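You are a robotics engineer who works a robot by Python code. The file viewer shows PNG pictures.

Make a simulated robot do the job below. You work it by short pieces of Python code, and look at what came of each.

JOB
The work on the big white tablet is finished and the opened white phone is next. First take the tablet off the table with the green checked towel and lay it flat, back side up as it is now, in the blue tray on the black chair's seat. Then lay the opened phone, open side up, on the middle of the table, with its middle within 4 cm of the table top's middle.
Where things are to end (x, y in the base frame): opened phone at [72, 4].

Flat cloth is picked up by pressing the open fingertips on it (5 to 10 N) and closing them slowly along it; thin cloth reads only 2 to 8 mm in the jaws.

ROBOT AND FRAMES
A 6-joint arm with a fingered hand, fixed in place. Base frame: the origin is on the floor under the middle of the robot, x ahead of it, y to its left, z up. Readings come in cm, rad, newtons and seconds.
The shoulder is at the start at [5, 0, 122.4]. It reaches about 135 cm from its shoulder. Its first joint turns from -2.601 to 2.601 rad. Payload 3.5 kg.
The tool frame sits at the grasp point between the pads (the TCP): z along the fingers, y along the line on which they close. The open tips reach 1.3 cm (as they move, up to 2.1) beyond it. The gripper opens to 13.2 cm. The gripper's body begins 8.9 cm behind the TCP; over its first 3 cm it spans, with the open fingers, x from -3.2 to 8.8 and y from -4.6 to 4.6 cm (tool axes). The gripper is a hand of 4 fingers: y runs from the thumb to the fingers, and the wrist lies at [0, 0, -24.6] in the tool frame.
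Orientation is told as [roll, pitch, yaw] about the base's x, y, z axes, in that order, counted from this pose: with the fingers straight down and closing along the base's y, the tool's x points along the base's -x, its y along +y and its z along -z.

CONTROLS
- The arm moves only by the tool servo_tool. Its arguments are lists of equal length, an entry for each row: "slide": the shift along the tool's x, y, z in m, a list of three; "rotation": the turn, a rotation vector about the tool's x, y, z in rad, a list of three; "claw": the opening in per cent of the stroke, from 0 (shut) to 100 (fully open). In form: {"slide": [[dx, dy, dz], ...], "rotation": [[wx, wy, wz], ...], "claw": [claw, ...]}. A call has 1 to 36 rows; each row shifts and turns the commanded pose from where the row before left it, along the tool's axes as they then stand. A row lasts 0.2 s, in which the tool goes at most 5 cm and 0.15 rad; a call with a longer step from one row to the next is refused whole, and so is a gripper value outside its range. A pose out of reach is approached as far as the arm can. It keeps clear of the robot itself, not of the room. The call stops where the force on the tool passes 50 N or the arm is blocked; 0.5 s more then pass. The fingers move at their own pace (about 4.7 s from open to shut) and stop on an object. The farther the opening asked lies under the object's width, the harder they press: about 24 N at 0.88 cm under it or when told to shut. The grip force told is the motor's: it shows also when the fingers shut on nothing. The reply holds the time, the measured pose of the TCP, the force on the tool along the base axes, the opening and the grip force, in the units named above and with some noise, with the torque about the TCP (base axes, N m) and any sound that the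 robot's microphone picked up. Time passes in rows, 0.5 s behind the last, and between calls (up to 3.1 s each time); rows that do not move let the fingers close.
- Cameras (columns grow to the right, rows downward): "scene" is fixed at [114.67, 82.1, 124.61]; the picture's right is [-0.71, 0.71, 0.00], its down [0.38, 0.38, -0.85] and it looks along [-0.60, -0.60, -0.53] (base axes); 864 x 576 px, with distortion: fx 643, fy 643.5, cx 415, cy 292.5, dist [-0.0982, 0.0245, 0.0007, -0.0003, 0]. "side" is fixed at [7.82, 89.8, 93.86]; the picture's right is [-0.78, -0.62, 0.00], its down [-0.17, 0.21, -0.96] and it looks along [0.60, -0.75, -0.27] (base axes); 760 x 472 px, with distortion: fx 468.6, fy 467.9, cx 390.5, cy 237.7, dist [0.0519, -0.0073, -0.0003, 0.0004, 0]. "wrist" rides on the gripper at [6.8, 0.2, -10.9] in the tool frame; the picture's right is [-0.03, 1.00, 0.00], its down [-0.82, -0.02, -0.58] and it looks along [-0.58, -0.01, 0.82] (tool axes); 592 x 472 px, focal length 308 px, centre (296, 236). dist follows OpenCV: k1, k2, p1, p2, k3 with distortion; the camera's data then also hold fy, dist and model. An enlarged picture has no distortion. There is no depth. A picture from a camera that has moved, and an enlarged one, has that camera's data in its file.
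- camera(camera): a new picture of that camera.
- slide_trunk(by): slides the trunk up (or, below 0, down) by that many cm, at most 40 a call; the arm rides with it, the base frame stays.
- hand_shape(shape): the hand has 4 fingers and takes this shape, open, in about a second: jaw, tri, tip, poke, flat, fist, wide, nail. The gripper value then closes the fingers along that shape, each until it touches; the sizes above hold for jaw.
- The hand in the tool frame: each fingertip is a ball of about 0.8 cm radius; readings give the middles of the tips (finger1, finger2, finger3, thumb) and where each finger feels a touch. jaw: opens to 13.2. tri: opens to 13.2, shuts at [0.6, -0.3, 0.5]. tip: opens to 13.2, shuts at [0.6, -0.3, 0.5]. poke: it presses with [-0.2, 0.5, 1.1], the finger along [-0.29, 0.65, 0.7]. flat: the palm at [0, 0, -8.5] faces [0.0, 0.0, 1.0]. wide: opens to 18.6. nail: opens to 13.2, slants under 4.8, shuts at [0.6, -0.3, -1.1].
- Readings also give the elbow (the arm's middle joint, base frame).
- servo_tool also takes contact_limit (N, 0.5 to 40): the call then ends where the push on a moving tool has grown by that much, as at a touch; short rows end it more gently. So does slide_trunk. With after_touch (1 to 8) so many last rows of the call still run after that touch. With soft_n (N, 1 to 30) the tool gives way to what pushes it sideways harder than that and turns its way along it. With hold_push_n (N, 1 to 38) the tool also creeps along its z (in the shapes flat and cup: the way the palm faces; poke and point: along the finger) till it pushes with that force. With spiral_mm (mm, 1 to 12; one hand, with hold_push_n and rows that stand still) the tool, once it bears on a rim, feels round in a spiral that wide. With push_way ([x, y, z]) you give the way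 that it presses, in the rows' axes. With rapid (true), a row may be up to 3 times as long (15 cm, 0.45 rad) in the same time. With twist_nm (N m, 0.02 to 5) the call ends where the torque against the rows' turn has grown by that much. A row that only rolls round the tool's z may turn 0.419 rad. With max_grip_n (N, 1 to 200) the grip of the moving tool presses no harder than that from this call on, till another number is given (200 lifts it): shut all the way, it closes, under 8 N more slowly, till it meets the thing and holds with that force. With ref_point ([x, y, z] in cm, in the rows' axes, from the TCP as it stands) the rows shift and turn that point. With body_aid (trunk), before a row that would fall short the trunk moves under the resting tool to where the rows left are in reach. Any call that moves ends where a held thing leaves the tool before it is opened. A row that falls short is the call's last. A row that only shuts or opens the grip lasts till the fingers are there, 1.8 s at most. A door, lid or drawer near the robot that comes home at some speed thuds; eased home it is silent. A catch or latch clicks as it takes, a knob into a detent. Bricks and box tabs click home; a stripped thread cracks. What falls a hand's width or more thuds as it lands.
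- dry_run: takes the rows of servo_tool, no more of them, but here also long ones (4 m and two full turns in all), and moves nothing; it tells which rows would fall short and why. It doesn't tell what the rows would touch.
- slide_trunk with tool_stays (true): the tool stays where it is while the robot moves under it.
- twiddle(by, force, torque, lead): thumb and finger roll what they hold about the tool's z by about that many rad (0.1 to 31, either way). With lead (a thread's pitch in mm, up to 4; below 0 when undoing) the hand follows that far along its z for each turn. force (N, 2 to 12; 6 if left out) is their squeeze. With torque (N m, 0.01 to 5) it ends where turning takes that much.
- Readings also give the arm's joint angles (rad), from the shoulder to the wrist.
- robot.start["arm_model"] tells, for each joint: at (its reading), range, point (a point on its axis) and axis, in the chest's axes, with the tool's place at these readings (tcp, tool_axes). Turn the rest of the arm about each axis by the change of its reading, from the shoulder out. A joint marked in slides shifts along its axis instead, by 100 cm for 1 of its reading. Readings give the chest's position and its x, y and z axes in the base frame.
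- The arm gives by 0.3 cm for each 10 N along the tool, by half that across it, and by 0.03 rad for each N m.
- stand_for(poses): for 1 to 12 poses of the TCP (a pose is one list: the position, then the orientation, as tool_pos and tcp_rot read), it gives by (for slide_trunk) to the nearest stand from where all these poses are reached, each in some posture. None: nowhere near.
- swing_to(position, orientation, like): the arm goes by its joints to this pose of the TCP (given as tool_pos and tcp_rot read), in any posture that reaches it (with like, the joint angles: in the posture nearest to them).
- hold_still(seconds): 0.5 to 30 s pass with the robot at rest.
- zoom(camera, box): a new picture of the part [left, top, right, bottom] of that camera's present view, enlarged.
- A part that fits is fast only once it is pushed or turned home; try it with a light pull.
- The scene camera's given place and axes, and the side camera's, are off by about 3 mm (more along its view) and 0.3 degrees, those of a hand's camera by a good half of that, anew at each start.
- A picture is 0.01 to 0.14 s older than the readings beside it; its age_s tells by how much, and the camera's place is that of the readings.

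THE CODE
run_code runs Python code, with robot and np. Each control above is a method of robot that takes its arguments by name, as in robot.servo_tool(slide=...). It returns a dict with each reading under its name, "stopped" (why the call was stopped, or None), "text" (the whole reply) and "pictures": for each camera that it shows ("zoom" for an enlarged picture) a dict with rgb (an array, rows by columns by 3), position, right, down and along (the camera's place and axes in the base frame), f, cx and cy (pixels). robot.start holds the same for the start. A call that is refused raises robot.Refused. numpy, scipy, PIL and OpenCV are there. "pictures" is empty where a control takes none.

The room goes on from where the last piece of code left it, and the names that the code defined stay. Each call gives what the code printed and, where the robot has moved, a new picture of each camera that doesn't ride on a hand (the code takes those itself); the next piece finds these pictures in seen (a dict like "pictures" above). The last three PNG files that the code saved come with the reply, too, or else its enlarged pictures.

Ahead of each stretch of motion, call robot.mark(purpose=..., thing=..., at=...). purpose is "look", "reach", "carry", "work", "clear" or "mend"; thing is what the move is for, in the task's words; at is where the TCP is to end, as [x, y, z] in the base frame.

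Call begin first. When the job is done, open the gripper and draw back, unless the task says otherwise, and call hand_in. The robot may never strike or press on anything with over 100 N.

Request:
begin()

```text
The code runs in /workdir/runs/start0.
t: 0.0
tool_pos: [48.0, 56.84, 97.84]
tcp_rot: [0.0, 0.001, 0.001]
ft_force: [0.1, 0.5, 0.2]
wrist_torque: [0.0, -0.01, 0.0]
opening: 13.21
gripper_force: 0.0
shape: jaw
fingertips: [[1.8, 7.39, 0.57], [-1.82, 7.35, 0.52], [-1.79, -7.33, 0.48], [1.81, -7.4, 0.46]]
joint angles: [-0.923, 0.0, 0.117, 0.117, 0.0, -1.571, -0.648]
elbow: [41.95, 48.88, 122.5]
trunk travel left (down, up): [-88.9, 8.1]
chest position: [0.14, 0.13, 122.4]
chest axes: [[1.0, 0.0, 0.0], [0.0, 1.0, 0.0], [0.0, 0.0, 1.0]]
at 0 s; pictures: scene, side
```

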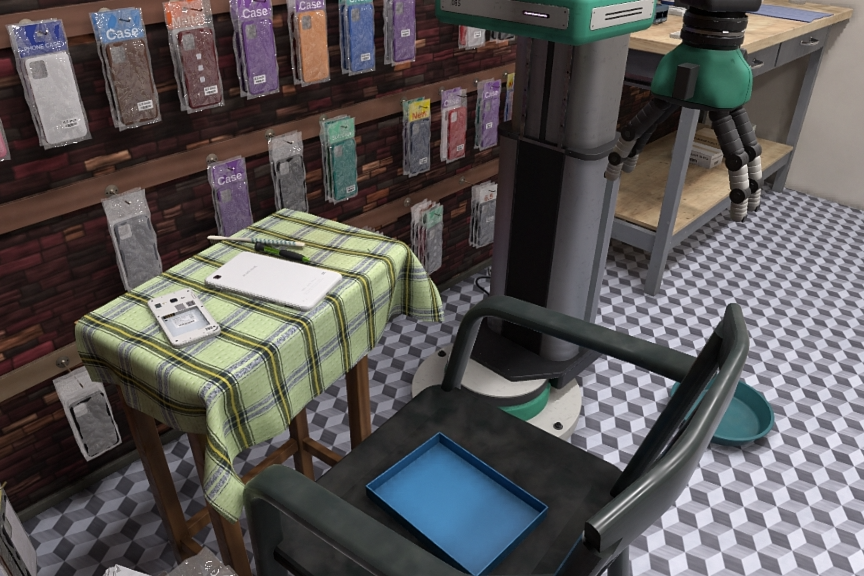

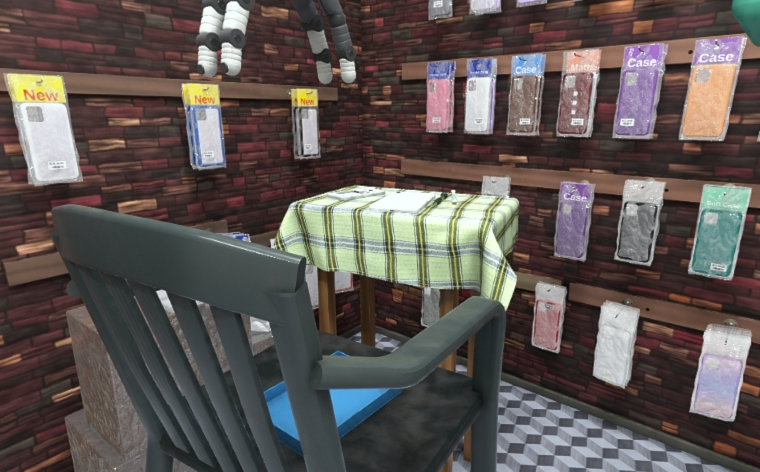

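```python
print(robot.start.keys())
print({k:v for k,v in robot.start.items() if k not in('pictures','text')})
for c,p in robot.start['pictures'].items():
    print(c,{k:v for k,v in p.items() if k!='rgb'})
z1=robot.zoom(camera='scene',box=[120,200,360,360])
z2=robot.zoom(camera='side',box=[300,150,480,250])
z3=robot.zoom(camera='scene',box=[340,410,580,576])
for z in (z1,z2,z3):
    print(z['text']); print({k:v for k,v in z['pictures']['zoom'].items() if k!='rgb'}, z['pictures']['zoom']['rgb'].shape)
```

```text
dict_keys(['stopped', 'text', 't', 'tool_pos', 'tcp_rot', 'ft_force', 'wrist_torque', 'opening', 'gripper_force', 'shape', 'fingertips', 'joint angles', 'elbow', 'trunk travel left (down, up)', 'chest position', 'chest axes', 'pictures', 'arm_model'])
{'stopped': None, 't': 0.0, 'tool_pos': [48.0, 56.84, 97.84], 'tcp_rot': [0.0, 0.001, 0.001], 'ft_force': [0.1, 0.5, 0.2], 'wrist_torque': [0.0, -0.01, 0.0], 'opening': 13.21, 'gripper_force': 0.0, 'shape': 'jaw', 'fingertips': [[1.8, 7.39, 0.57], [-1.82, 7.35, 0.52], [-1.79, -7.33, 0.48], [1.81, -7.4, 0.46]], 'joint angles': [-0.923, 0.0, 0.117, 0.117, 0.0, -1.571, -0.648], 'elbow': [41.95, 48.88, 122.5], 'trunk travel left (down, up)': [-88.9, 8.1], 'chest position': [0.14, 0.13, 122.4], 'chest axes': [[1.0, 0.0, 0.0], [0.0, 1.0, 0.0], [0.0, 0.0, 1.0]], 'arm_model': {'at': [-0.9231, 0.00017, 0.11641, 0.11641, 0.0, -1.5708, -0.64769], 'range': [[-2.56563, 2.56563], [0.0, 0.0], [0.0, 0.31416], [0.0, 0.31416], [-2.86234, 2.86234], [-2.00713, 2.00713], [-3.00197, 3.00197]], 'point': [[5.0, 0.0, -11.0], [5.0, 0.0, 0.0], [33.74, 37.99, 0.0], [41.97, 48.87, 0.0], [41.97, 48.87, 0.0], [48.01, 56.84, 0.0], [48.01, 56.84, -6.5]], 'axis': [[0.0, 0.0, -1.0], [0.0, 0.0, 0.0], [0.6034, 0.7975, 0.0], [0.6034, 0.7975, 0.0], [0.6034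, 0.7975, 0.0], [0.7974, -0.6034, 0.0001], [0.0001, -0.0001, -1.0]], 'slides': [False, False, True, True, False, False, False], 'tcp': [48.01, 56.84, -24.63], 'tool_axes': [[-1.0, 0.0, -0.0001], [0.0, 1.0, -0.0001], [0.0001, -0.0001, -1.0]]}}
scene {'position': array([114.67,  82.1 , 124.61]), 'right': array([-0.7091,  0.7051,  0.    ]), 'down': array([ 0.3761,  0.3782, -0.8459]), 'along': array([-0.5964, -0.5998, -0.5333]), 'f': 643.0, 'cx': 415.0, 'cy': 292.5, 'fy': 643.5, 'dist': array([-0.0982,  0.0245,  0.0007, -0.0003,  0.    ]), 'model': 'radial', 'age_s': 0.032}
wrist {'position': array([ 41.27,  57.04, 108.68]), 'right': array([2.590e-02, 9.997e-01, 2.000e-04]), 'down': array([ 0.8162, -0.0212,  0.5773]), 'along': array([ 0.5772, -0.0148, -0.8165]), 'f': 307.5, 'cx': 296.0, 'cy': 236.0, 'age_s': 0.04}
side {'position': array([ 7.82, 89.8 , 93.86]), 'right': array([-0.7812, -0.6243,  0.    ]), 'down': array([-0.1665,  0.2084, -0.9638]), 'along': array([ 0.6017, -0.7529, -0.2667]), 'f': 468.6, 'cx': 390.5, 'cy': 237.7, 'fy': 467.9, 'dist': array([ 0.0519, -0.0073, -0.0003,  0.0004,  0.    ]), 'model': 'radial', 'age_s': 0.023}
3.50 times; it has an f, cx and cy of its own
{'position': array([114.67,  82.1 , 124.61]), 'right': array([-0.7091,  0.7051,  0.    ]), 'down': array([ 0.3761,  0.3782, -0.8459]), 'along': array([-0.5964, -0.5998, -0.5333]), 'f': 2252.4, 'cx': 1056.8, 'cy': 333.3, 'age_s': 0.032} (576, 864, 3)
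4.23 times; it has an f, cx and cy of its own
{'position': array([ 7.82, 89.8 , 93.86]), 'right': array([-0.7812, -0.6243,  0.    ]), 'down': array([-0.1665,  0.2084, -0.9638]), 'along': array([ 0.6017, -0.7529, -0.2667]), 'f': 1982.5, 'cx': 382.1, 'cy': 395.5, 'age_s': 0.023} (473, 760, 3)
3.34 times; it has an f, cx and cy of its own
{'position': array([114.67,  82.1 , 124.61]), 'right': array([-0.7091,  0.7051,  0.    ]), 'down': array([ 0.3761,  0.3782, -0.8459]), 'along': array([-0.5964, -0.5998, -0.5333]), 'f': 2147.7, 'cx': 276.9, 'cy': -393.6, 'age_s': 0.032} (576, 864, 3)
at 0 s; pictures: 002_zoom.png, 003_zoom.png, 004_zoom.png
```

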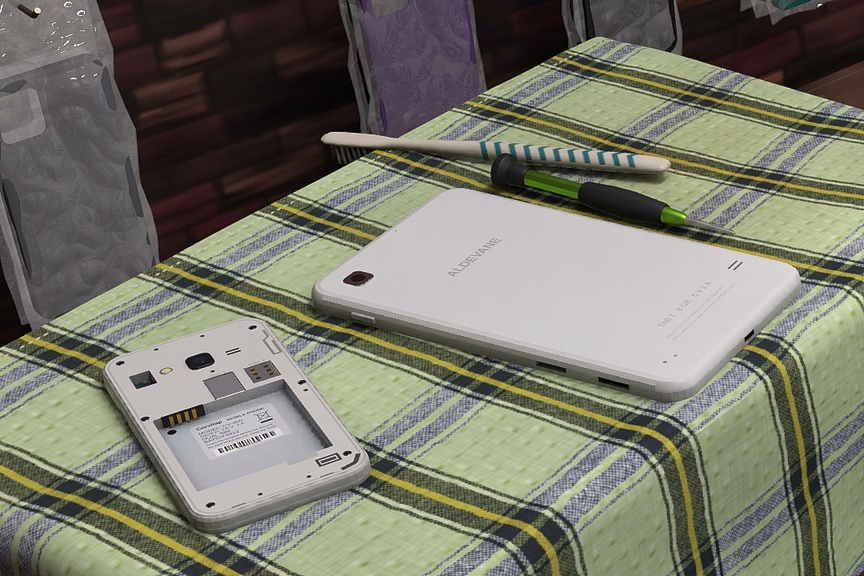

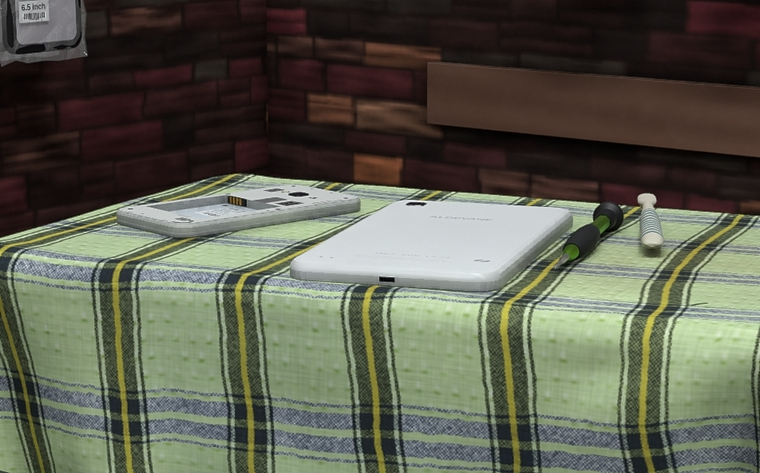

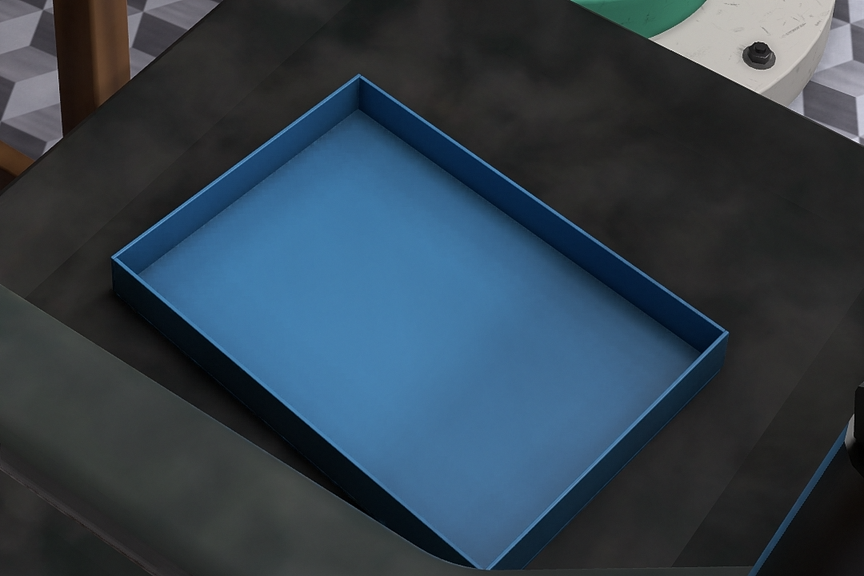

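```python
from PIL import Image
import cv2
Z={'s1':z1['pictures']['zoom'],'d1':z2['pictures']['zoom'],'s_tray':z3['pictures']['zoom']}
w=robot.camera(camera='wrist'); W0=w['pictures']['wrist']
Image.fromarray(W0['rgb']).resize((1184,944),Image.LANCZOS).save('w0.png')
Z['d_tray']=robot.zoom(camera='side',box=[245,335,425,465])['pictures']['zoom']
Z['d2']=robot.zoom(camera='side',box=[355,165,475,240])['pictures']['zoom']
Image.fromarray(Z['d_tray']['rgb']).save('d_tray.png')
Image.fromarray(Z['d2']['rgb']).save('d2.png')
def ray(p,u,v):
    f=p['f']; fy=p.get('fy',f)
    x=(u-p['cx'])/f; y=(v-p['cy'])/fy
    if 'dist' in p:
        K=np.array([[f,0,p['cx']],[0,fy,p['cy']],[0,0,1.]])
        x,y=cv2.undistortPoints(np.array([[[u,v]]],float),K,np.array(p['dist']))[0,0]
    d=np.array(p['along'])+x*np.array(p['right'])+y*np.array(p['down'])
    return np.array(p['position'],float),d/np.linalg.norm(d)
def onz(p,u,v,z):
    o,d=ray(p,u,v); return o+d*(z-o[2])/d[2]
def tri(*obs):
    A=np.zeros((3,3));b=np.zeros(3);rs=[]
    for p,u,v in obs:
        o,d=ray(p,u,v);M=np.eye(3)-np.outer(d,d);A+=M;b+=M@o;rs.append((o,M))
    X=np.linalg.solve(A,b)
    return X.round(2),[round(float(np.linalg.norm(M@(X-o))),2) for o,M in rs]
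def proj(p,X):
    X=np.atleast_2d(np.array(X,float))-np.array(p['position'])
    c=np.stack([X@p['right'],X@p['down'],X@p['along']],1)
    f=p['f']; fy=p.get('fy',f)
    K=np.array([[f,0,p['cx']],[0,fy,p['cy']],[0,0,1.]])
    return cv2.projectPoints(c,np.zeros(3),np.zeros(3),K,np.array(p.get('dist',np.zeros(5)),float))[0][:,0]
print('tab cam',tri((Z['s1'],359,278),(Z['d1'],416,204)))
print('tab usb',tri((Z['s1'],749,336),(Z['d1'],387,279)))
print('tab spk',tri((Z['s1'],735,265),(Z['d1'],482,261)))
print('ph cam',tri((Z['s1'],200,361),(Z['d1'],299,194)))
print('ph contacts',tri((Z['s1'],183,416),(Z['d1'],236,201)))
print('driver cap',tri((Z['s1'],505,171),(Z['d1'],609,217)))
```

```text
tab cam (array([76.64,  0.56, 74.1 ]), [0.01, 0.01])
tab usb (array([66.9 , 15.5 , 73.49]), [0.02, 0.02])
tab spk (array([64.26, 11.23, 74.06]), [0.01, 0.01])
ph cam (array([84.64,  1.61, 73.94]), [0.02, 0.02])
ph contacts (array([86.95,  4.61, 73.71]), [0.01, 0.01])
driver cap (array([66.36, -3.8 , 73.88]), [0.0, 0.0])
at 0 s; pictures: w0.png, d_tray.png, d2.png
```

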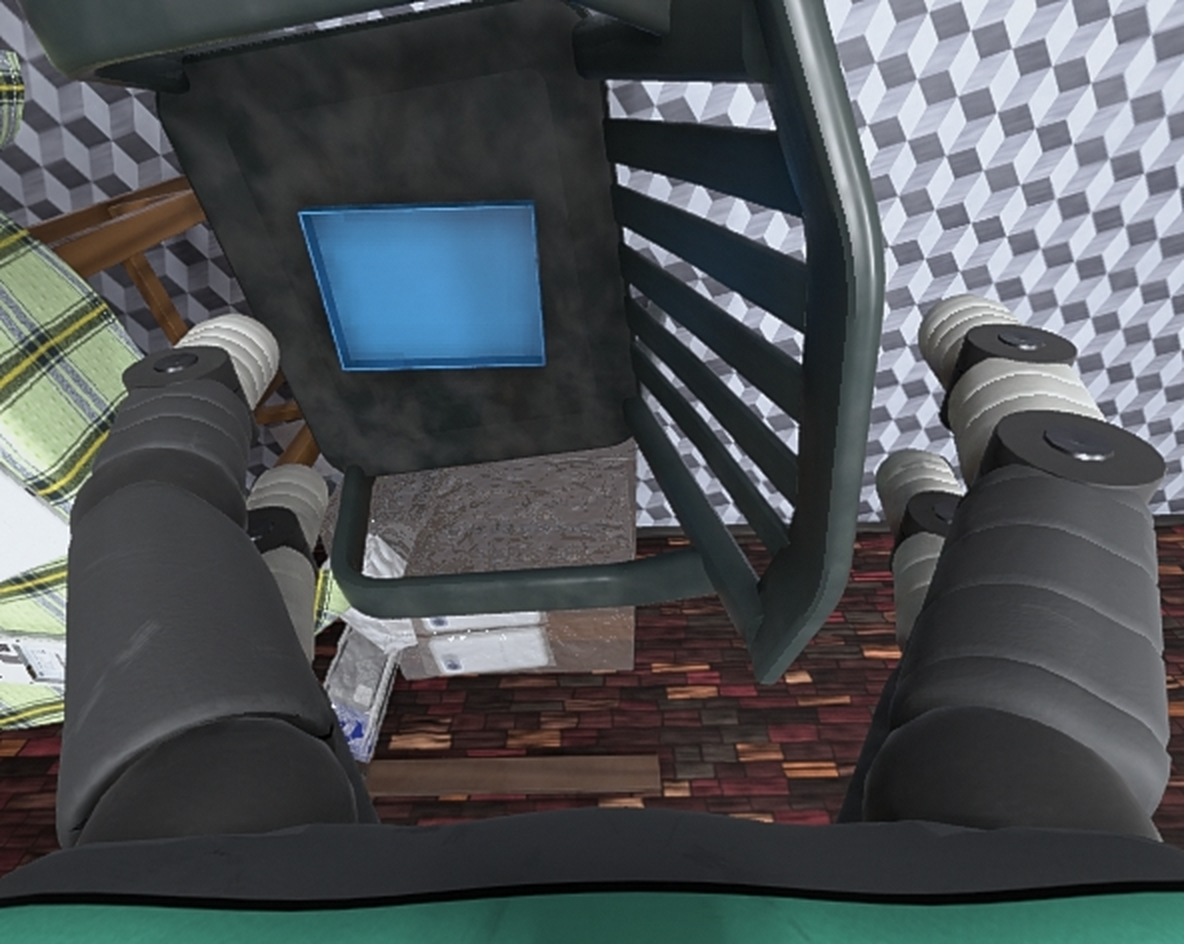

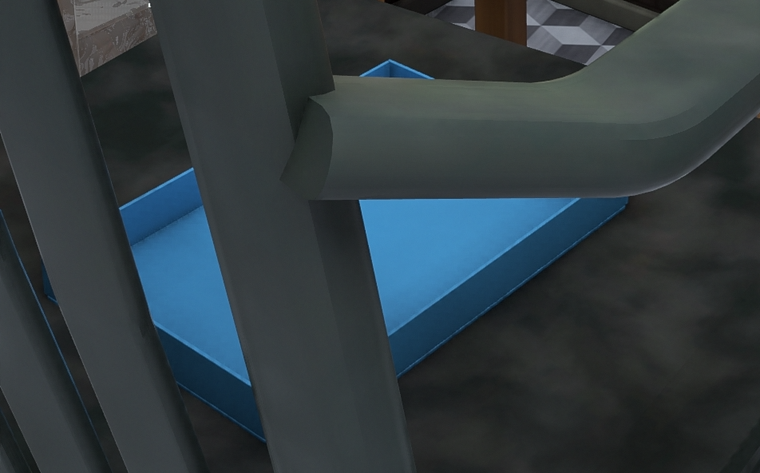

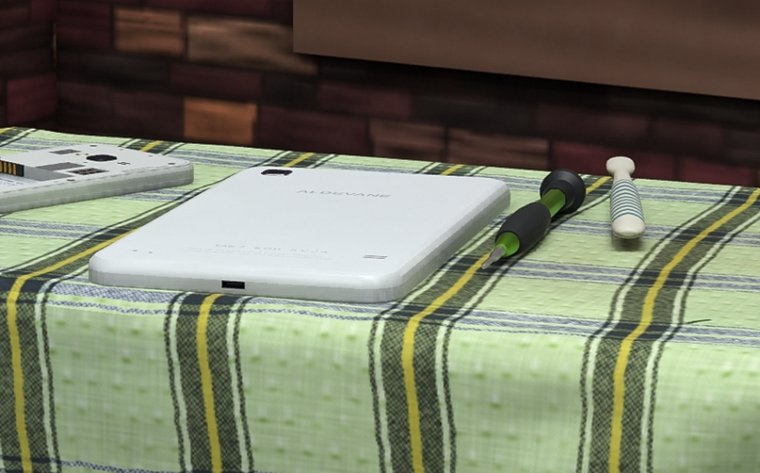

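```python
from PIL import ImageDraw
def ortho(p,z,x0,x1,y0,y1,s=25,name=None,grid=5,pts=[]):
    xs=np.arange(x0,x1,1/s); ys=np.arange(y1,y0,-1/s)
    X,Y=np.meshgrid(xs,ys)
    P=np.stack([X.ravel(),Y.ravel(),np.full(X.size,z)],1)-np.array(p['position'])
    a=P@p['along']; x=P@p['right']/a; y=P@p['down']/a
    if 'dist' in p:
        k1,k2,p1,p2,k3=p['dist']; r2=x*x+y*y; k=1+k1*r2+k2*r2*r2
        x,y=x*k+2*p1*x*y+p2*(r2+2*x*x), y*k+p1*(r2+2*y*y)+2*p2*x*y
    u=(x*p['f']+p['cx']).reshape(X.shape).astype(np.float32); v=(y*p.get('fy',p['f'])+p['cy']).reshape(X.shape).astype(np.float32)
    im=Image.fromarray(cv2.remap(p['rgb'],u,v,cv2.INTER_CUBIC)); d=ImageDraw.Draw(im,'RGBA')
    for g in np.arange(np.ceil(x0/grid)*grid,x1,grid):
        d.line([((g-x0)*s,0),((g-x0)*s,im.size[1])],fill=(255,0,0,90)); d.text(((g-x0)*s+2,2),'%g'%g,fill=(255,255,0))
    for g in np.arange(np.ceil(y0/grid)*grid,y1,grid):
        d.line([(0,(y1-g)*s),(im.size[0],(y1-g)*s)],fill=(255,0,0,90)); d.text((2,(y1-g)*s+2),'%g'%g,fill=(255,255,0))
    for q in pts:
        r=(q[2] if len(q)>2 else .15)*s; cx,cy=(q[0]-x0)*s,(y1-q[1])*s
        d.ellipse([cx-r,cy-r,cx+r,cy+r],outline=(0,0,255,255),width=2)
    if name: im.save(name)
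    return im
Z['s_table']=robot.zoom(camera='scene',box=[60,190,450,450])['pictures']['zoom']
Z['s_tab']=robot.zoom(camera='scene',box=[198,225,348,325])['pictures']['zoom']
Z['s_ph']=robot.zoom(camera='scene',box=[115,268,259,364])['pictures']['zoom']
ortho(Z['s_table'],73.0,42,102,-20,28,s=18,name='o_table.png')
ortho(Z['s_tab'],73.9,55,85,-10,20,s=35,name='o_tab.png')
ortho(Z['s_ph'],73.9,75,97,-5,17,s=40,name='o_ph.png');
```

```text
at 0 s; pictures: o_table.png, o_tab.png, o_ph.png
```

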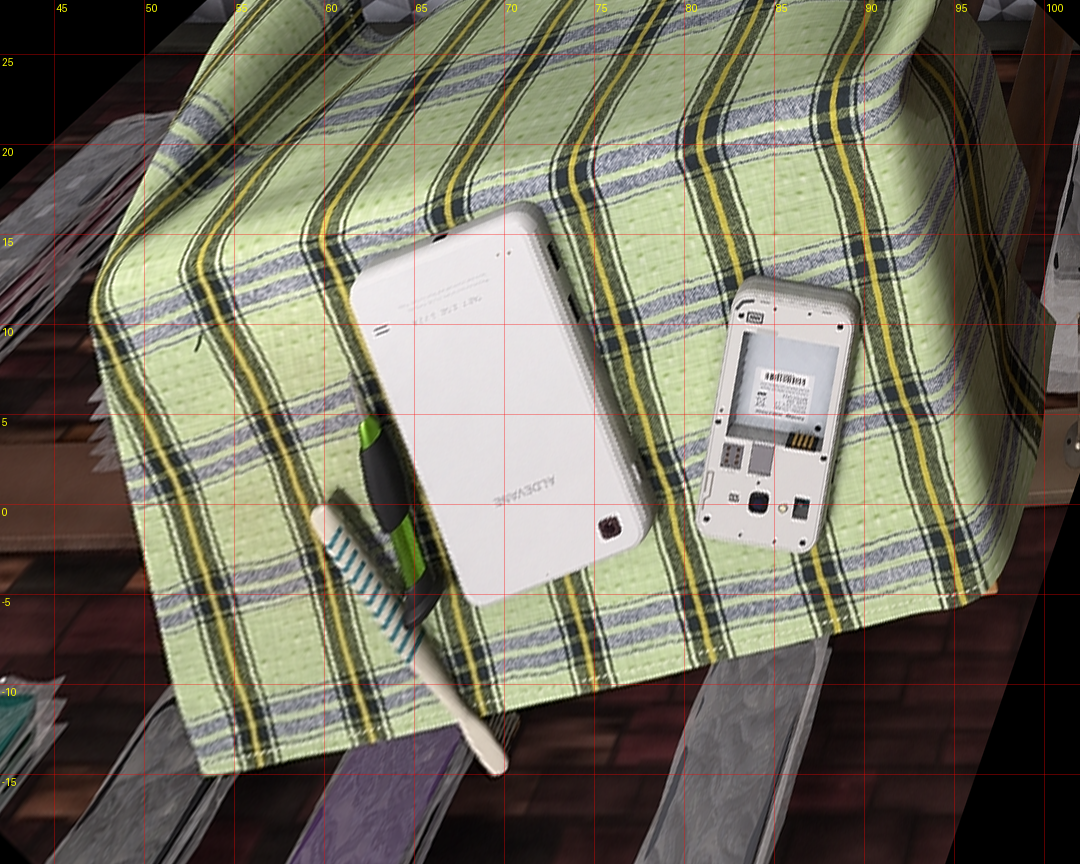

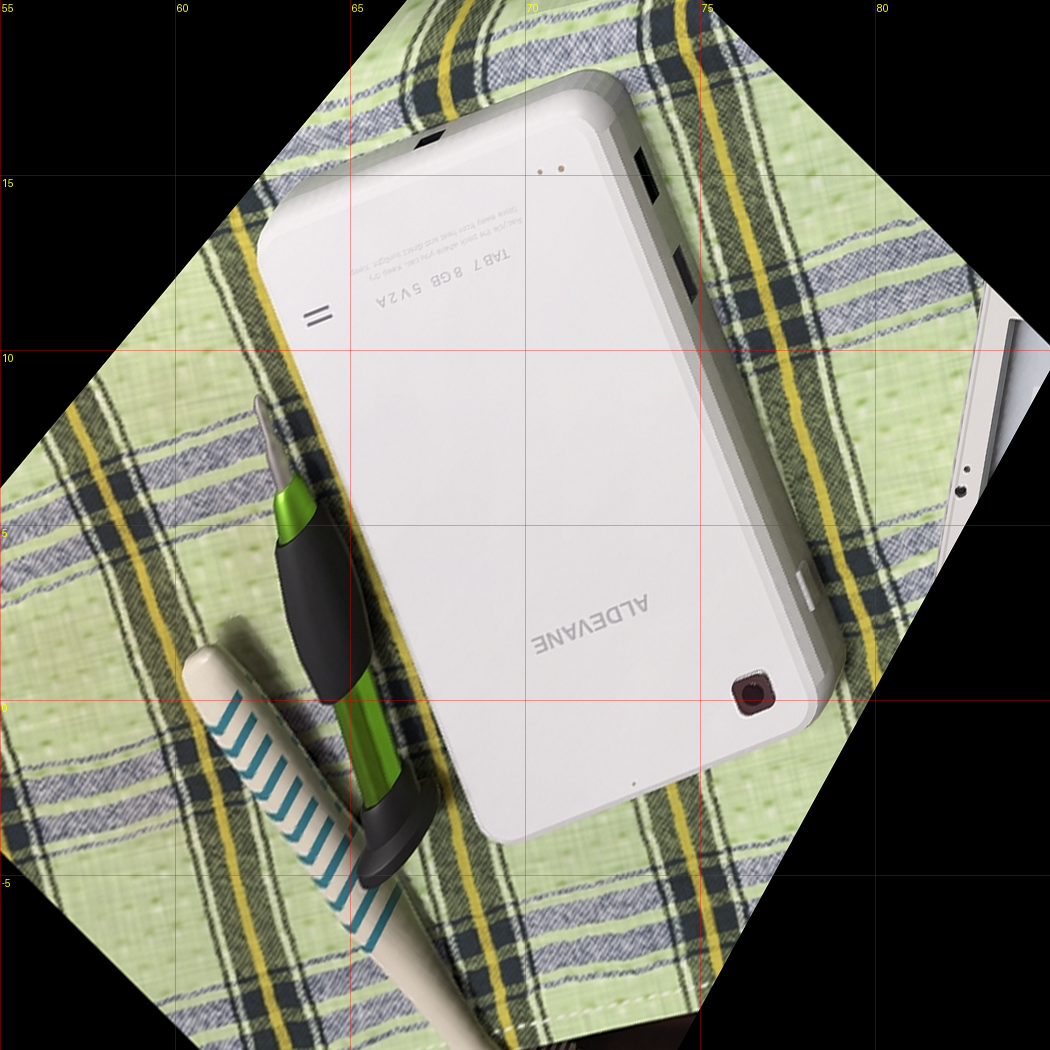

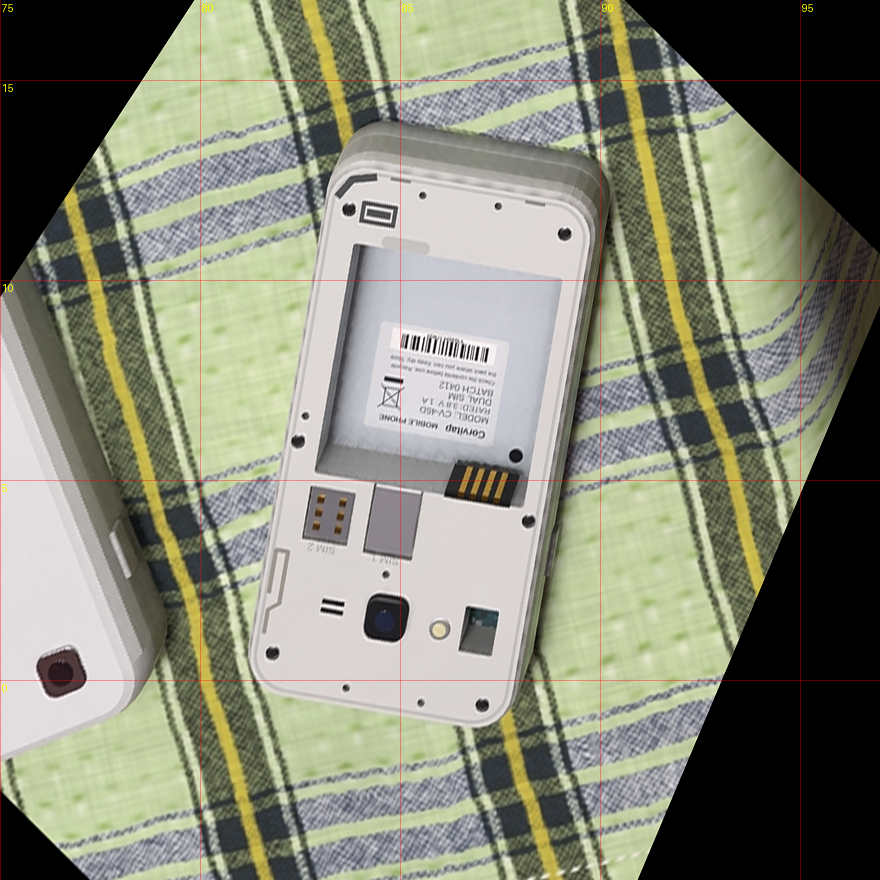

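```python
S0=robot.start['pictures']['scene']; D0=robot.start['pictures']['side']
print('A',tri((Z['s_tray'],359,75),(W0,299/2,211/2)))
print('B',tri((Z['s_tray'],728,333),(W0,535/2,202/2)))
print('C',tri((Z['s_tray'],486,573),(W0,545/2,366/2)))
print('D',tri((Z['s_tray'],112,257),(W0,342/2,370/2),(Z['d_tray'],390,60)))
print('A floor',tri((Z['s_tray'],359,109),(W0,309/2,213/2)))
Z['s_ch']=robot.zoom(camera='scene',box=[400,260,780,513])['pictures']['zoom']
Z['d_ch']=robot.zoom(camera='side',box=[270,230,560,410])['pictures']['zoom']
Z['s_hand']=robot.zoom(camera='scene',box=[420,0,780,240])['pictures']['zoom']
```

```text
A (array([54.48, 27.81, 44.78]), [0.2, 0.2])
B (array([54.33, 50.85, 44.69]), [0.33, 0.33])
C (array([71.48, 50.84, 45.09]), [0.13, 0.13])
D (array([71.46, 27.74, 44.88]), [0.08, 0.09, 0.01])
A floor (array([54.99, 28.17, 43.11]), [0.04, 0.04])
at 0 s; pictures: 011_zoom.png, 012_zoom.png, 013_zoom.png
```

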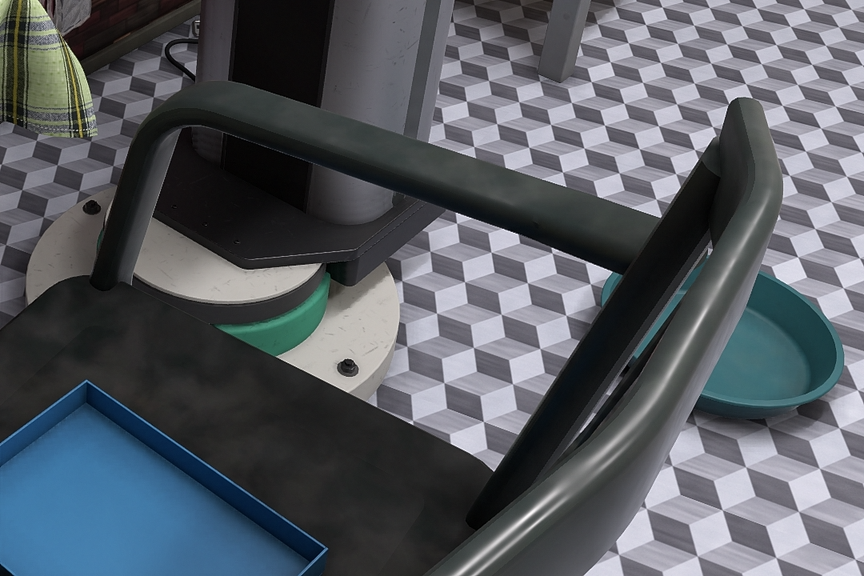

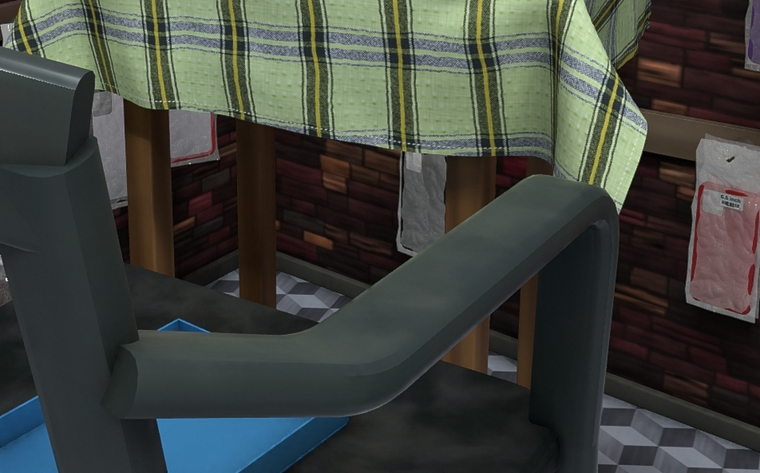

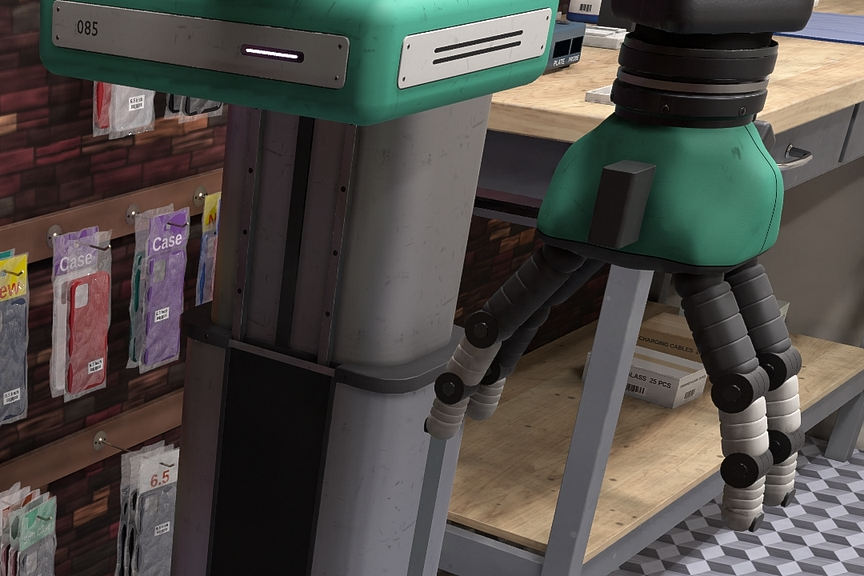

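```python
def plane(p,a,b):
    o,d1=ray(p,*a);_,d2=ray(p,*b);n=np.cross(d1,d2);n/=np.linalg.norm(n);return n,n@o
def cut(P1,P2,y):
    A=np.array([P1[0],P2[0],[0,1,0]]);return np.linalg.solve(A,[P1[1],P2[1],y]).round(1)
s_up=plane(Z['s_ch'],(250,88),(660,218)); s_lo=plane(Z['s_ch'],(215,128),(560,252))
d_up=plane(Z['d_ch'],(315,327),(528,177)); d_lo=plane(Z['d_ch'],(400,395),(580,235))
w_e=plane(W0,(45,36),(220,0))
for y in (20,25,30,40,50):
    print(y,'top',cut(s_up,d_up,y),'bot',cut(s_lo,d_lo,y),'-x',cut(s_up,d_lo,y),'+x',cut(s_lo,d_up,y),'w',cut(w_e,d_up,y))
print('post foot',tri((Z['s_ch'],105,288),(W0,185/2,88/2)))
print('back top corner',tri((Z['s_ch'],742,99),(Z['d_ch'],90,72)))
print('cloth corner',tri((Z['s_ch'],95,136),(Z['d_ch'],647,125)))
print('tray floor z',[ (z,onz(Z['s_tray'],359,109,z).round(2)) for z in (42.2,42.5,42.8,43.1)], onz(Z['s_tray'],359,78,44.85))
print(robot.stand_for(poses=[[63,43,44,0,0,1.57]])['text'])
print(robot.stand_for(poses=[[63,43,44,0,0,-1.57]])['text'])
print(robot.stand_for(poses=[[69,10,74.3,0,0,-1.2]])['text'])
print(robot.dry_run(slide=[[0,0,0.02],[0,0,0.02],[0,0,0.02],[0,0,0.1]],rotation=[[0,0,0]]*4,claw=[100]*4)['text'])
```

```text
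20 top [40.5 20.  65.8] bot [39.4 20.  60.4] -x [37.  20.  63.4] +x [43.2 20.  63.3] w [43.  20.  63.4]
25 top [39.9 25.  66.2] bot [38.8 25.  60.7] -x [36.3 25.  63.8] +x [42.6 25.  63.5] w [42.4 25.  63.8]
30 top [39.3 30.  66.5] bot [38.2 30.  61. ] -x [35.7 30.  64.1] +x [42.1 30.  63.8] w [41.7 30.  64.2]
40 top [38.1 40.  67.2] bot [37.1 40.  61.6] -x [34.5 40.  64.8] +x [41.  40.  64.4] w [40.5 40.  64.9]
50 top [36.8 50.  67.9] bot [36.  50.  62.2] -x [33.3 50.  65.5] +x [39.8 50.  65. ] w [39.2 50.  65.6]
post foot (array([44.09, 20.14, 43.37]), [0.09, 0.09])
back top corner (array([39.02, 63.2 , 80.88]), [0.02, 0.02])
cloth corner (array([41.34, 15.26, 60.93]), [4.18, 4.18])
tray floor z [(42.2, array([54.32, 27.52, 42.2 ])), (42.5, array([54.54, 27.72, 42.5 ])), (42.8, array([54.76, 27.91, 42.8 ])), (43.1, array([54.98, 28.11, 43.1 ]))] [54.66843125 27.76909022 44.85      ]
by: None
by: None
by: None
would fall short: row 1, 2, 3, 4 (row 1: the arm can't take that pose from this posture; short by 2.0 cm and 0.0 rad; no clear posture reaches the last pose from here; with body_aid the robot looks for a place from which the rows are in reach)
fingertips at the last pose, as now bent (base frame): [[46.2, 64.2, 81.2], [49.8, 64.2, 81.2], [49.8, 49.4, 81.2], [46.2, 49.4, 81.2]]
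at 0 s; pictures: scene, side
```

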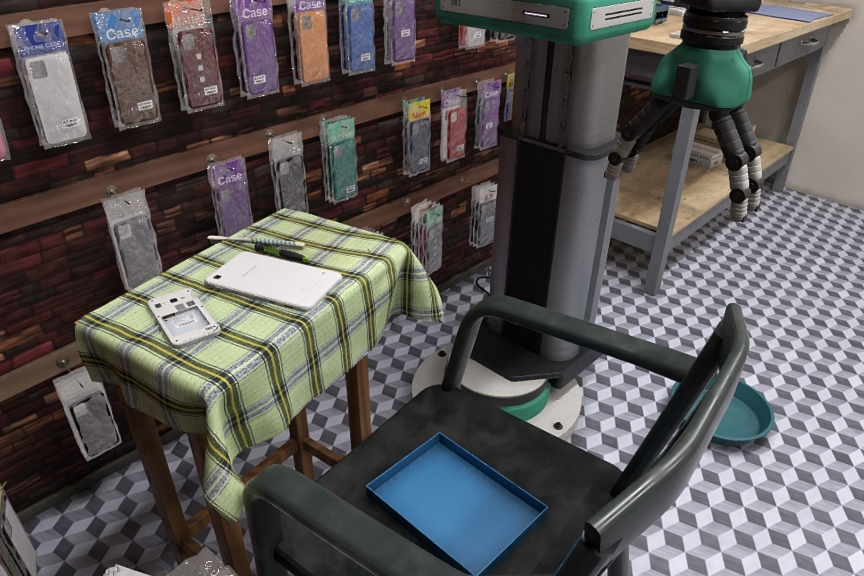

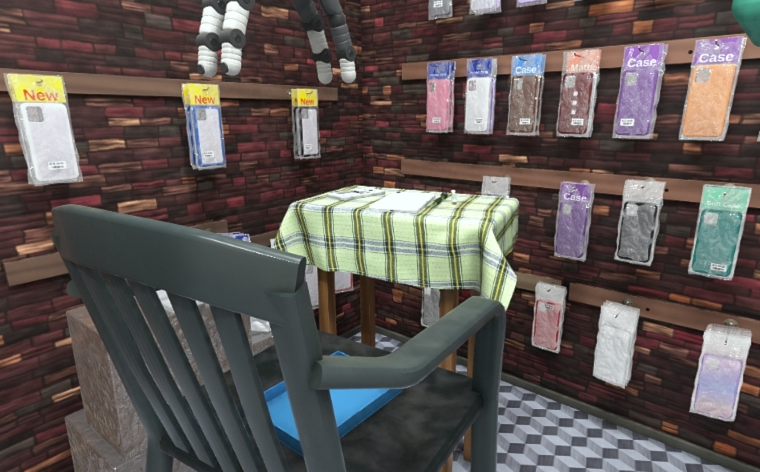

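```python
for pose in ([69,10,97.84,0,0,-1.2],[69,10,92.84,0,0,-1.2],[69,10,87.84,0,0,-1.2],[69,10,77.84,0,0,-1.2],[69,10,73.84,0,0,-1.2],[69,10,72.84,0,0,-1.2],[69,10,97.84,0,0,1.95],[63,43,97.84,0,0,-1.57],[63,43,97.84,0,0,1.57],[63,43,47.84,0,0,-1.57],[63,43,42.84,0,0,-1.57],[63,43,43.84,0,0,-1.57],[85.6,6,97.84,0,0,-1.74],[85.6,6,97.84,0,0,1.4]):
    print(pose,robot.stand_for(poses=[pose])['text'])
Z['d_hand']=robot.zoom(camera='side',box=[180,0,380,124])['pictures']['zoom']
Z['s_f']=robot.zoom(camera='scene',box=[660,130,804,226])['pictures']['zoom']
Z['d3']=robot.zoom(camera='side',box=[360,185,440,235])['pictures']['zoom']
```

```text
[69, 10, 97.84, 0, 0, -1.2] by: 0.0
[69, 10, 92.84, 0, 0, -1.2] by: None
[69, 10, 87.84, 0, 0, -1.2] by: -10.0
[69, 10, 77.84, 0, 0, -1.2] by: -20.0
[69, 10, 73.84, 0, 0, -1.2] by: None
[69, 10, 72.84, 0, 0, -1.2] by: None
[69, 10, 97.84, 0, 0, 1.95] by: 0.0
[63, 43, 97.84, 0, 0, -1.57] by: 0.0
[63, 43, 97.84, 0, 0, 1.57] by: 0.0
[63, 43, 47.84, 0, 0, -1.57] by: -50.0
[63, 43, 42.84, 0, 0, -1.57] by: None
[63, 43, 43.84, 0, 0, -1.57] by: None
[85.6, 6, 97.84, 0, 0, -1.74] by: 0.0
[85.6, 6, 97.84, 0, 0, 1.4] by: 0.0
at 0 s; pictures: scene, side, 033_zoom.png, 034_zoom.png, 035_zoom.png
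```

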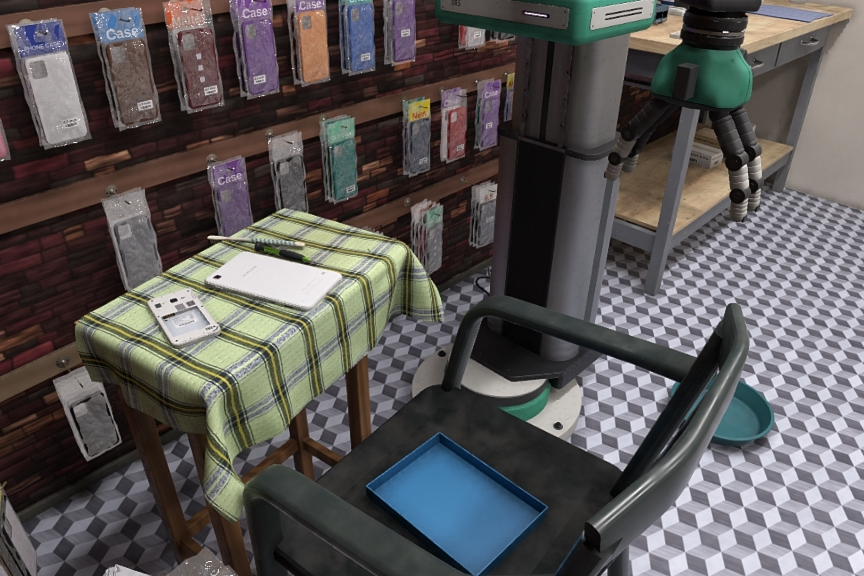

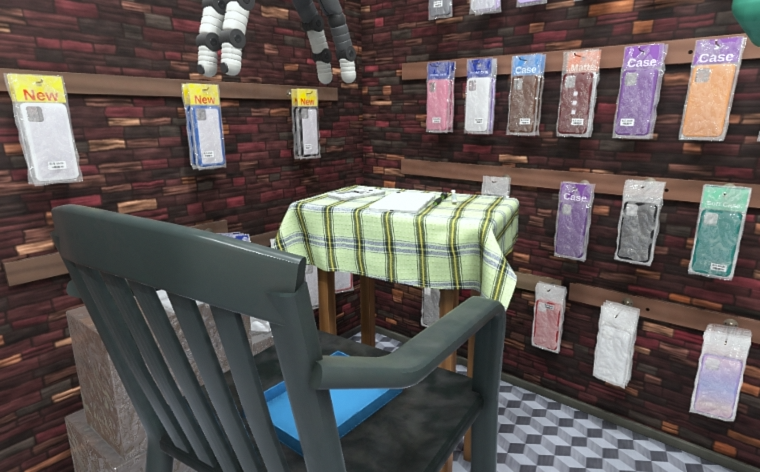

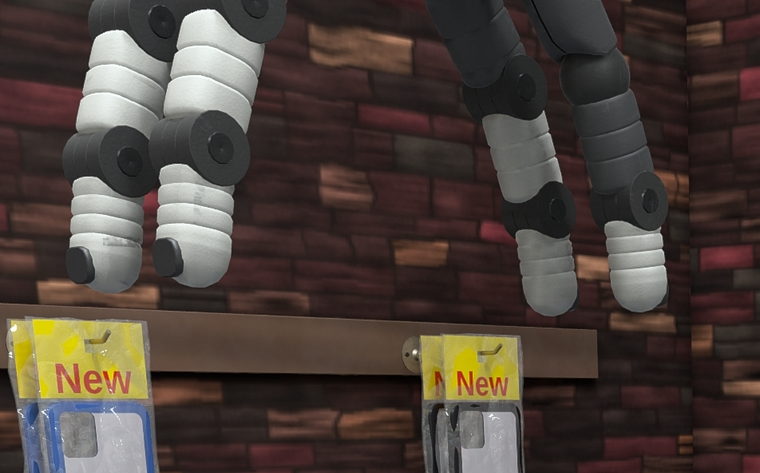

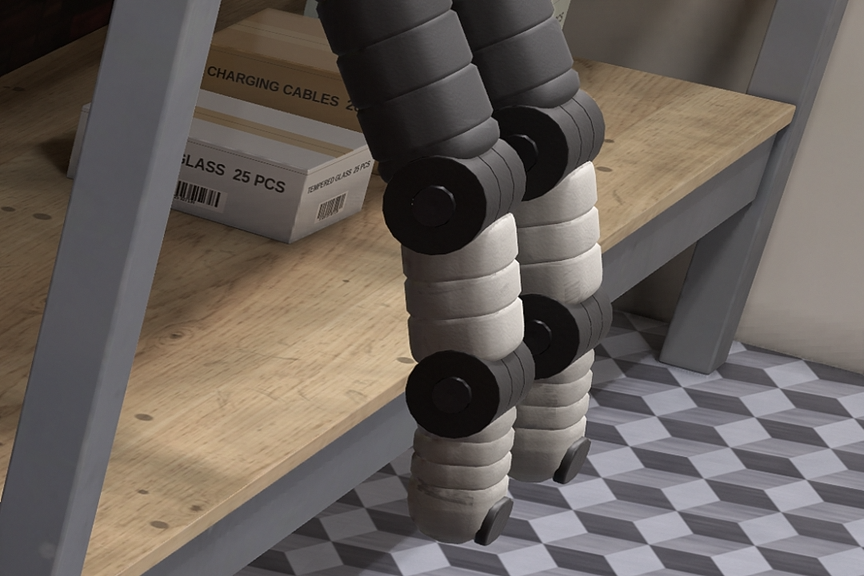

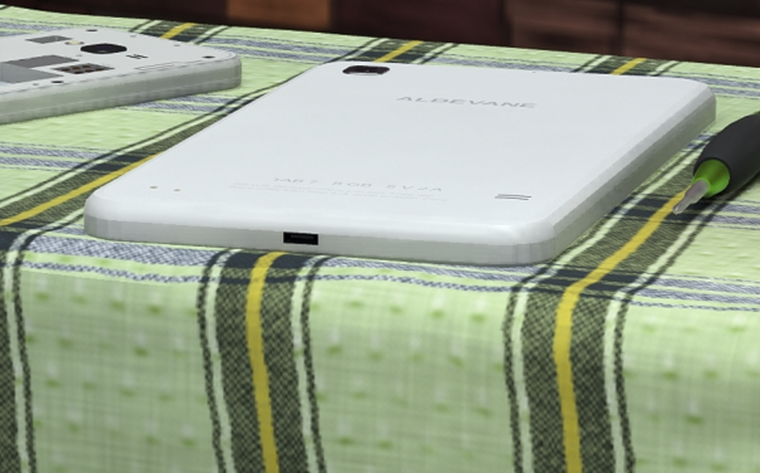

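```python
def ortho_r(p,z,c,ang,U,V,s=40,name=None,pts=[],rect=None):
    us=np.arange(U[0],U[1],1/s); vs=np.arange(V[1],V[0],-1/s)
    Uu,Vv=np.meshgrid(us,vs); ca,sa=np.cos(ang),np.sin(ang)
    X=c[0]+ca*Uu-sa*Vv; Y=c[1]+sa*Uu+ca*Vv
    P=np.stack([X.ravel(),Y.ravel(),np.full(X.size,z)],1)-np.array(p['position'])
    a=P@p['along']; x=P@p['right']/a; y=P@p['down']/a
    if 'dist' in p:
        k1,k2,p1,p2,k3=p['dist']; r2=x*x+y*y; k=1+k1*r2+k2*r2*r2
        x,y=x*k+2*p1*x*y+p2*(r2+2*x*x), y*k+p1*(r2+2*y*y)+2*p2*x*y
    u=(x*p['f']+p['cx']).reshape(X.shape).astype(np.float32); v=(y*p.get('fy',p['f'])+p['cy']).reshape(X.shape).astype(np.float32)
    im=Image.fromarray(cv2.remap(p['rgb'],u,v,cv2.INTER_CUBIC)); d=ImageDraw.Draw(im,'RGBA')
    for g in range(int(np.ceil(U[0])),int(U[1])+1):
        d.line([((g-U[0])*s,0),((g-U[0])*s,im.size[1])],fill=(255,0,0,120 if g%5==0 else 40)); d.text(((g-U[0])*s+2,2),'%g'%g,fill=(255,0,0))
    for g in range(int(np.ceil(V[0])),int(V[1])+1):
        d.line([(0,(V[1]-g)*s),(im.size[0],(V[1]-g)*s)],fill=(255,0,0,120 if g%5==0 else 40)); d.text((2,(V[1]-g)*s+2),'%g'%g,fill=(255,0,0))
    for q in pts:
        r=q[2]*s; cx,cy=(q[0]-U[0])*s,(V[1]-q[1])*s
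        d.ellipse([cx-r,cy-r,cx+r,cy+r],outline=(0,0,255,255),width=2)
    if rect:
        d.rectangle([(-rect[0]/2-U[0])*s,(V[1]-rect[1]/2)*s,(rect[0]/2-U[0])*s,(V[1]+rect[1]/2)*s],outline=(0,160,255,255))
    if name: im.save(name)
    return im
tc=np.array([70.3,6.8]); ta=np.radians(21.3)
def loc(X,c=None,a=None):
    c=tc if c is None else c; a=ta if a is None else a
    d=np.array(X[:2])-c; return np.array([d@[np.cos(a),np.sin(a)],d@[-np.sin(a),np.cos(a)]]).round(2)
t=tri((Z['s1'],739,234),(Z['d2'],483,267)); print('tip',t,loc(t[0]))
t=tri((Z['s1'],686,220),(Z['d2'],499,251)); print('cone',t,loc(t[0]))
print('cap',loc([66.36,-3.8]))
t=tri((Z['s1'],668,165),(Z['d2'],629,229)); print('brush end',t,loc(t[0]))
ortho_r(Z['s_tab'],73.95,tc,ta,(-11,9),(-12,12),name='a.png',rect=(10.8,18.7))
ortho_r(Z['s_tab'],73.1,tc,ta,(-11,9),(-12,12),name='b.png',rect=(10.8,18.7));
```

```text
tip (array([61.85,  8.38, 73.56]), [0.02, 0.02]) [-7.3   4.54]
cone (array([62.9 ,  5.79, 73.61]), [0.03, 0.03]) [-7.26  1.75]
cap [-7.52 -8.44]
brush end (array([60.51,  1.22, 73.93]), [0.02, 0.02]) [-11.15  -1.64]
at 0 s; pictures: a.png, b.png
```

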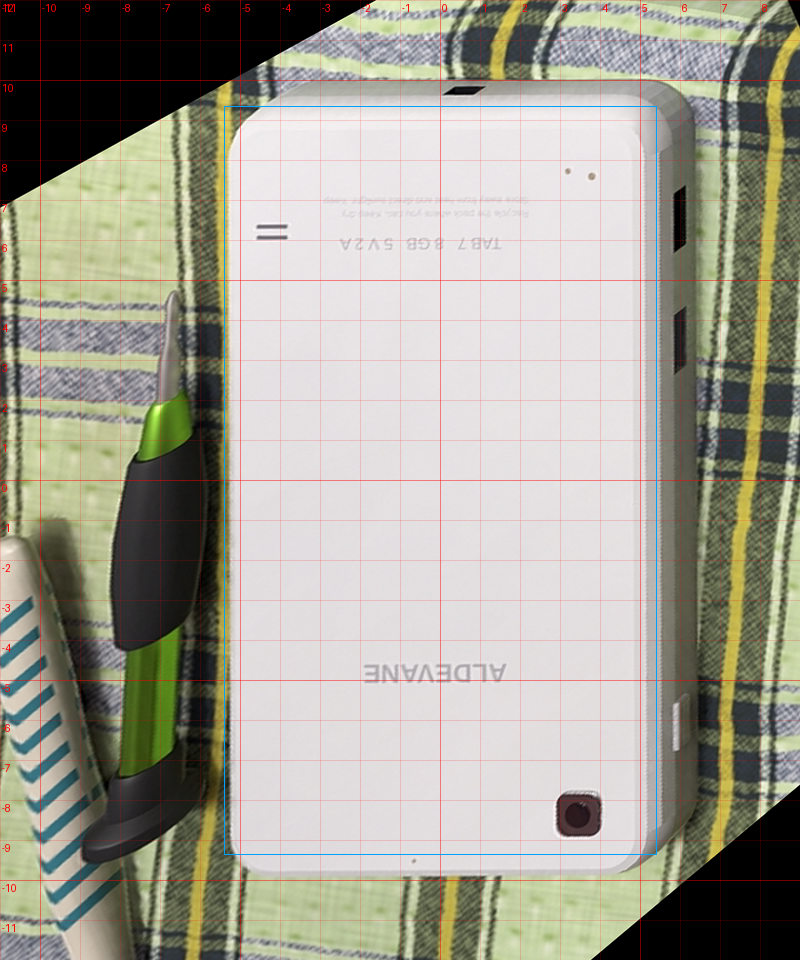

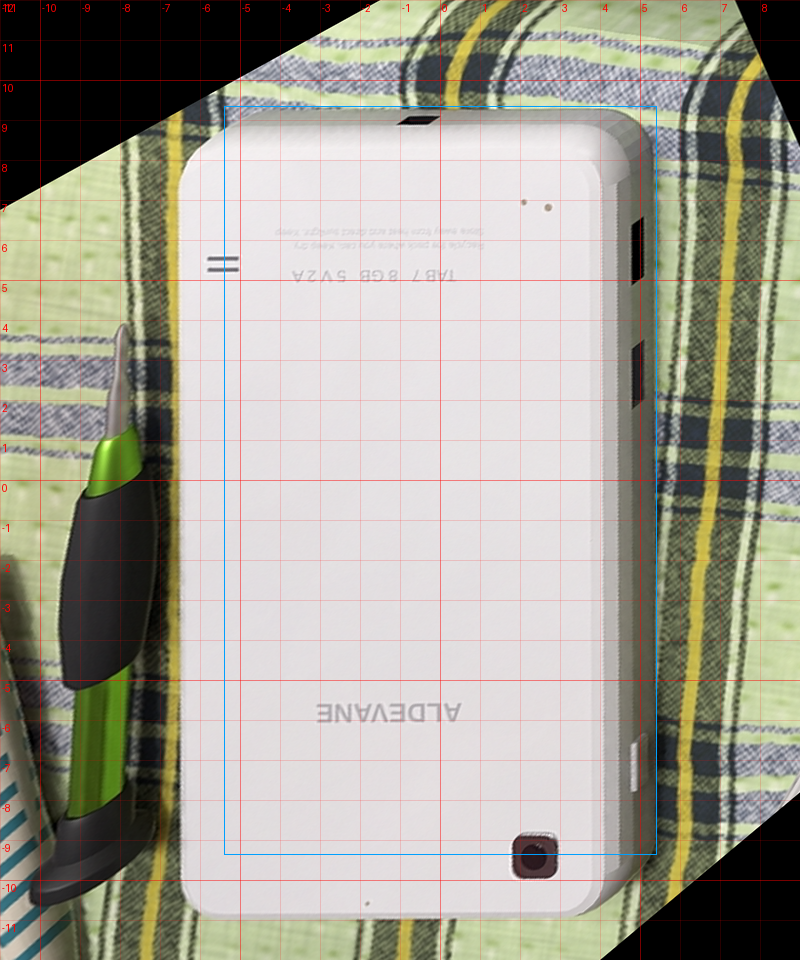

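```python
from scipy.spatial.transform import Rotation as Rot
R0=np.diag([-1.,1,-1])
def Rm(rpy): return Rot.from_euler('xyz',rpy).as_matrix()@R0
last=robot.start; claw_now=100
def rows_xy(p0,y0,p1,y1,c0,c1,n=None,vmax=4.6,wmax=0.13,nmin=3):
    p0=np.array(p0[:2],float);p1=np.array(p1[:2],float)
    if n is None: n=max(nmin,int(np.ceil(1.5*max(np.linalg.norm(p1-p0)/vmax,abs(y1-y0)/wmax))))
    t=np.linspace(0,1,n+1); s=3*t**2-2*t**3
    sl=[];ro=[];cl=[]
    for i in range(n):
        R=Rm([0,0,y0+(y1-y0)*s[i]]); d=np.append((p1-p0)*(s[i+1]-s[i]),0)/100
        sl.append((R.T@d).tolist()); ro.append([0,0,float(-(y1-y0)*(s[i+1]-s[i]))]); cl.append(float(c0+(c1-c0)*s[i+1]))
    return dict(slide=sl,rotation=ro,claw=cl)
def glob(u,v,c=None,a=None):
    c=tc if c is None else c; a=ta if a is None else a
    return c+u*np.array([np.cos(a),np.sin(a)])+v*np.array([-np.sin(a),np.cos(a)])
g=glob(0.2,4.05); gy=ta-np.pi/2
rw=rows_xy(last['tool_pos'],last['tcp_rot'][2],g,gy,100,86.5)
dr=robot.dry_run(**rw); print(g,gy,dr['text'])
if 'would fall short' not in dr['text']:
    robot.mark(purpose='reach',thing='big white tablet',at=[float(g[0]),float(g[1]),74.5])
    last=robot.servo_tool(**rw); claw_now=86.5; print(last['text'])
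    if not last['stopped']:
        last=robot.slide_trunk(by=-12); print(last['text'])
    W1=robot.camera(camera='wrist')['pictures']['wrist']
    Image.fromarray(W1['rgb']).resize((1184,944),Image.LANCZOS).save('w1.png')
```

```text
[69.01517076 10.64599972] -1.1990411961201044 every row is in reach
fingertips at the last pose, as now bent (base frame): [[75.2, 15.0, 97.2], [76.5, 11.6, 97.2], [62.7, 6.2, 97.2], [61.4, 9.6, 97.2]]
t: 3.9
tool_pos: [69.05, 10.57, 97.68]
tcp_rot: [0.002, 0.003, -1.2]
ft_force: [-0.4, 1.2, 0.4]
wrist_torque: [0.0, -0.03, -0.03]
opening: 11.4
gripper_force: 0.1
shape: jaw
fingertips: [[1.79, 6.5, 0.5], [-1.74, 6.43, 0.46], [-1.81, -6.48, 0.45], [1.84, -6.55, 0.5]]
joint angles: [-0.162, 0.0, 0.084, 0.084, 0.003, -1.569, -0.209]
elbow: [58.88, 8.61, 122.38]
joints allow a turn about the tool's z of: [3.142, -2.793]
trunk travel left (down, up): [-88.9, 8.1]
chest position: [0.14, 0.13, 122.4]
chest axes: [[1.0, 0.0, 0.0], [0.0, 1.0, 0.0], [0.0, 0.0, 1.0]]
t: 5.8
tool_pos: [69.07, 10.66, 85.77]
tcp_rot: [0.002, 0.004, -1.203]
ft_force: [0.0, 0.9, 0.1]
wrist_torque: [0.0, -0.03, 0.0]
opening: 11.4
gripper_force: 0.1
shape: jaw
fingertips: [[1.79, 6.5, 0.5], [-1.74, 6.43, 0.46], [-1.81, -6.48, 0.45], [1.84, -6.55, 0.5]]
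joint angles: [-0.162, 0.0, 0.084, 0.084, 0.003, -1.569, -0.204]
elbow: [58.91, 8.77, 110.46]
trunk travel left (down, up): [-76.9, 20.1]
chest position: [-0.01, 0.08, 110.35]
chest axes: [[1.0, 0.0, 0.0], [0.0, 1.0, 0.0], [0.0, 0.0, 1.0]]
at 6 s; pictures: scene, side, w1.png
```

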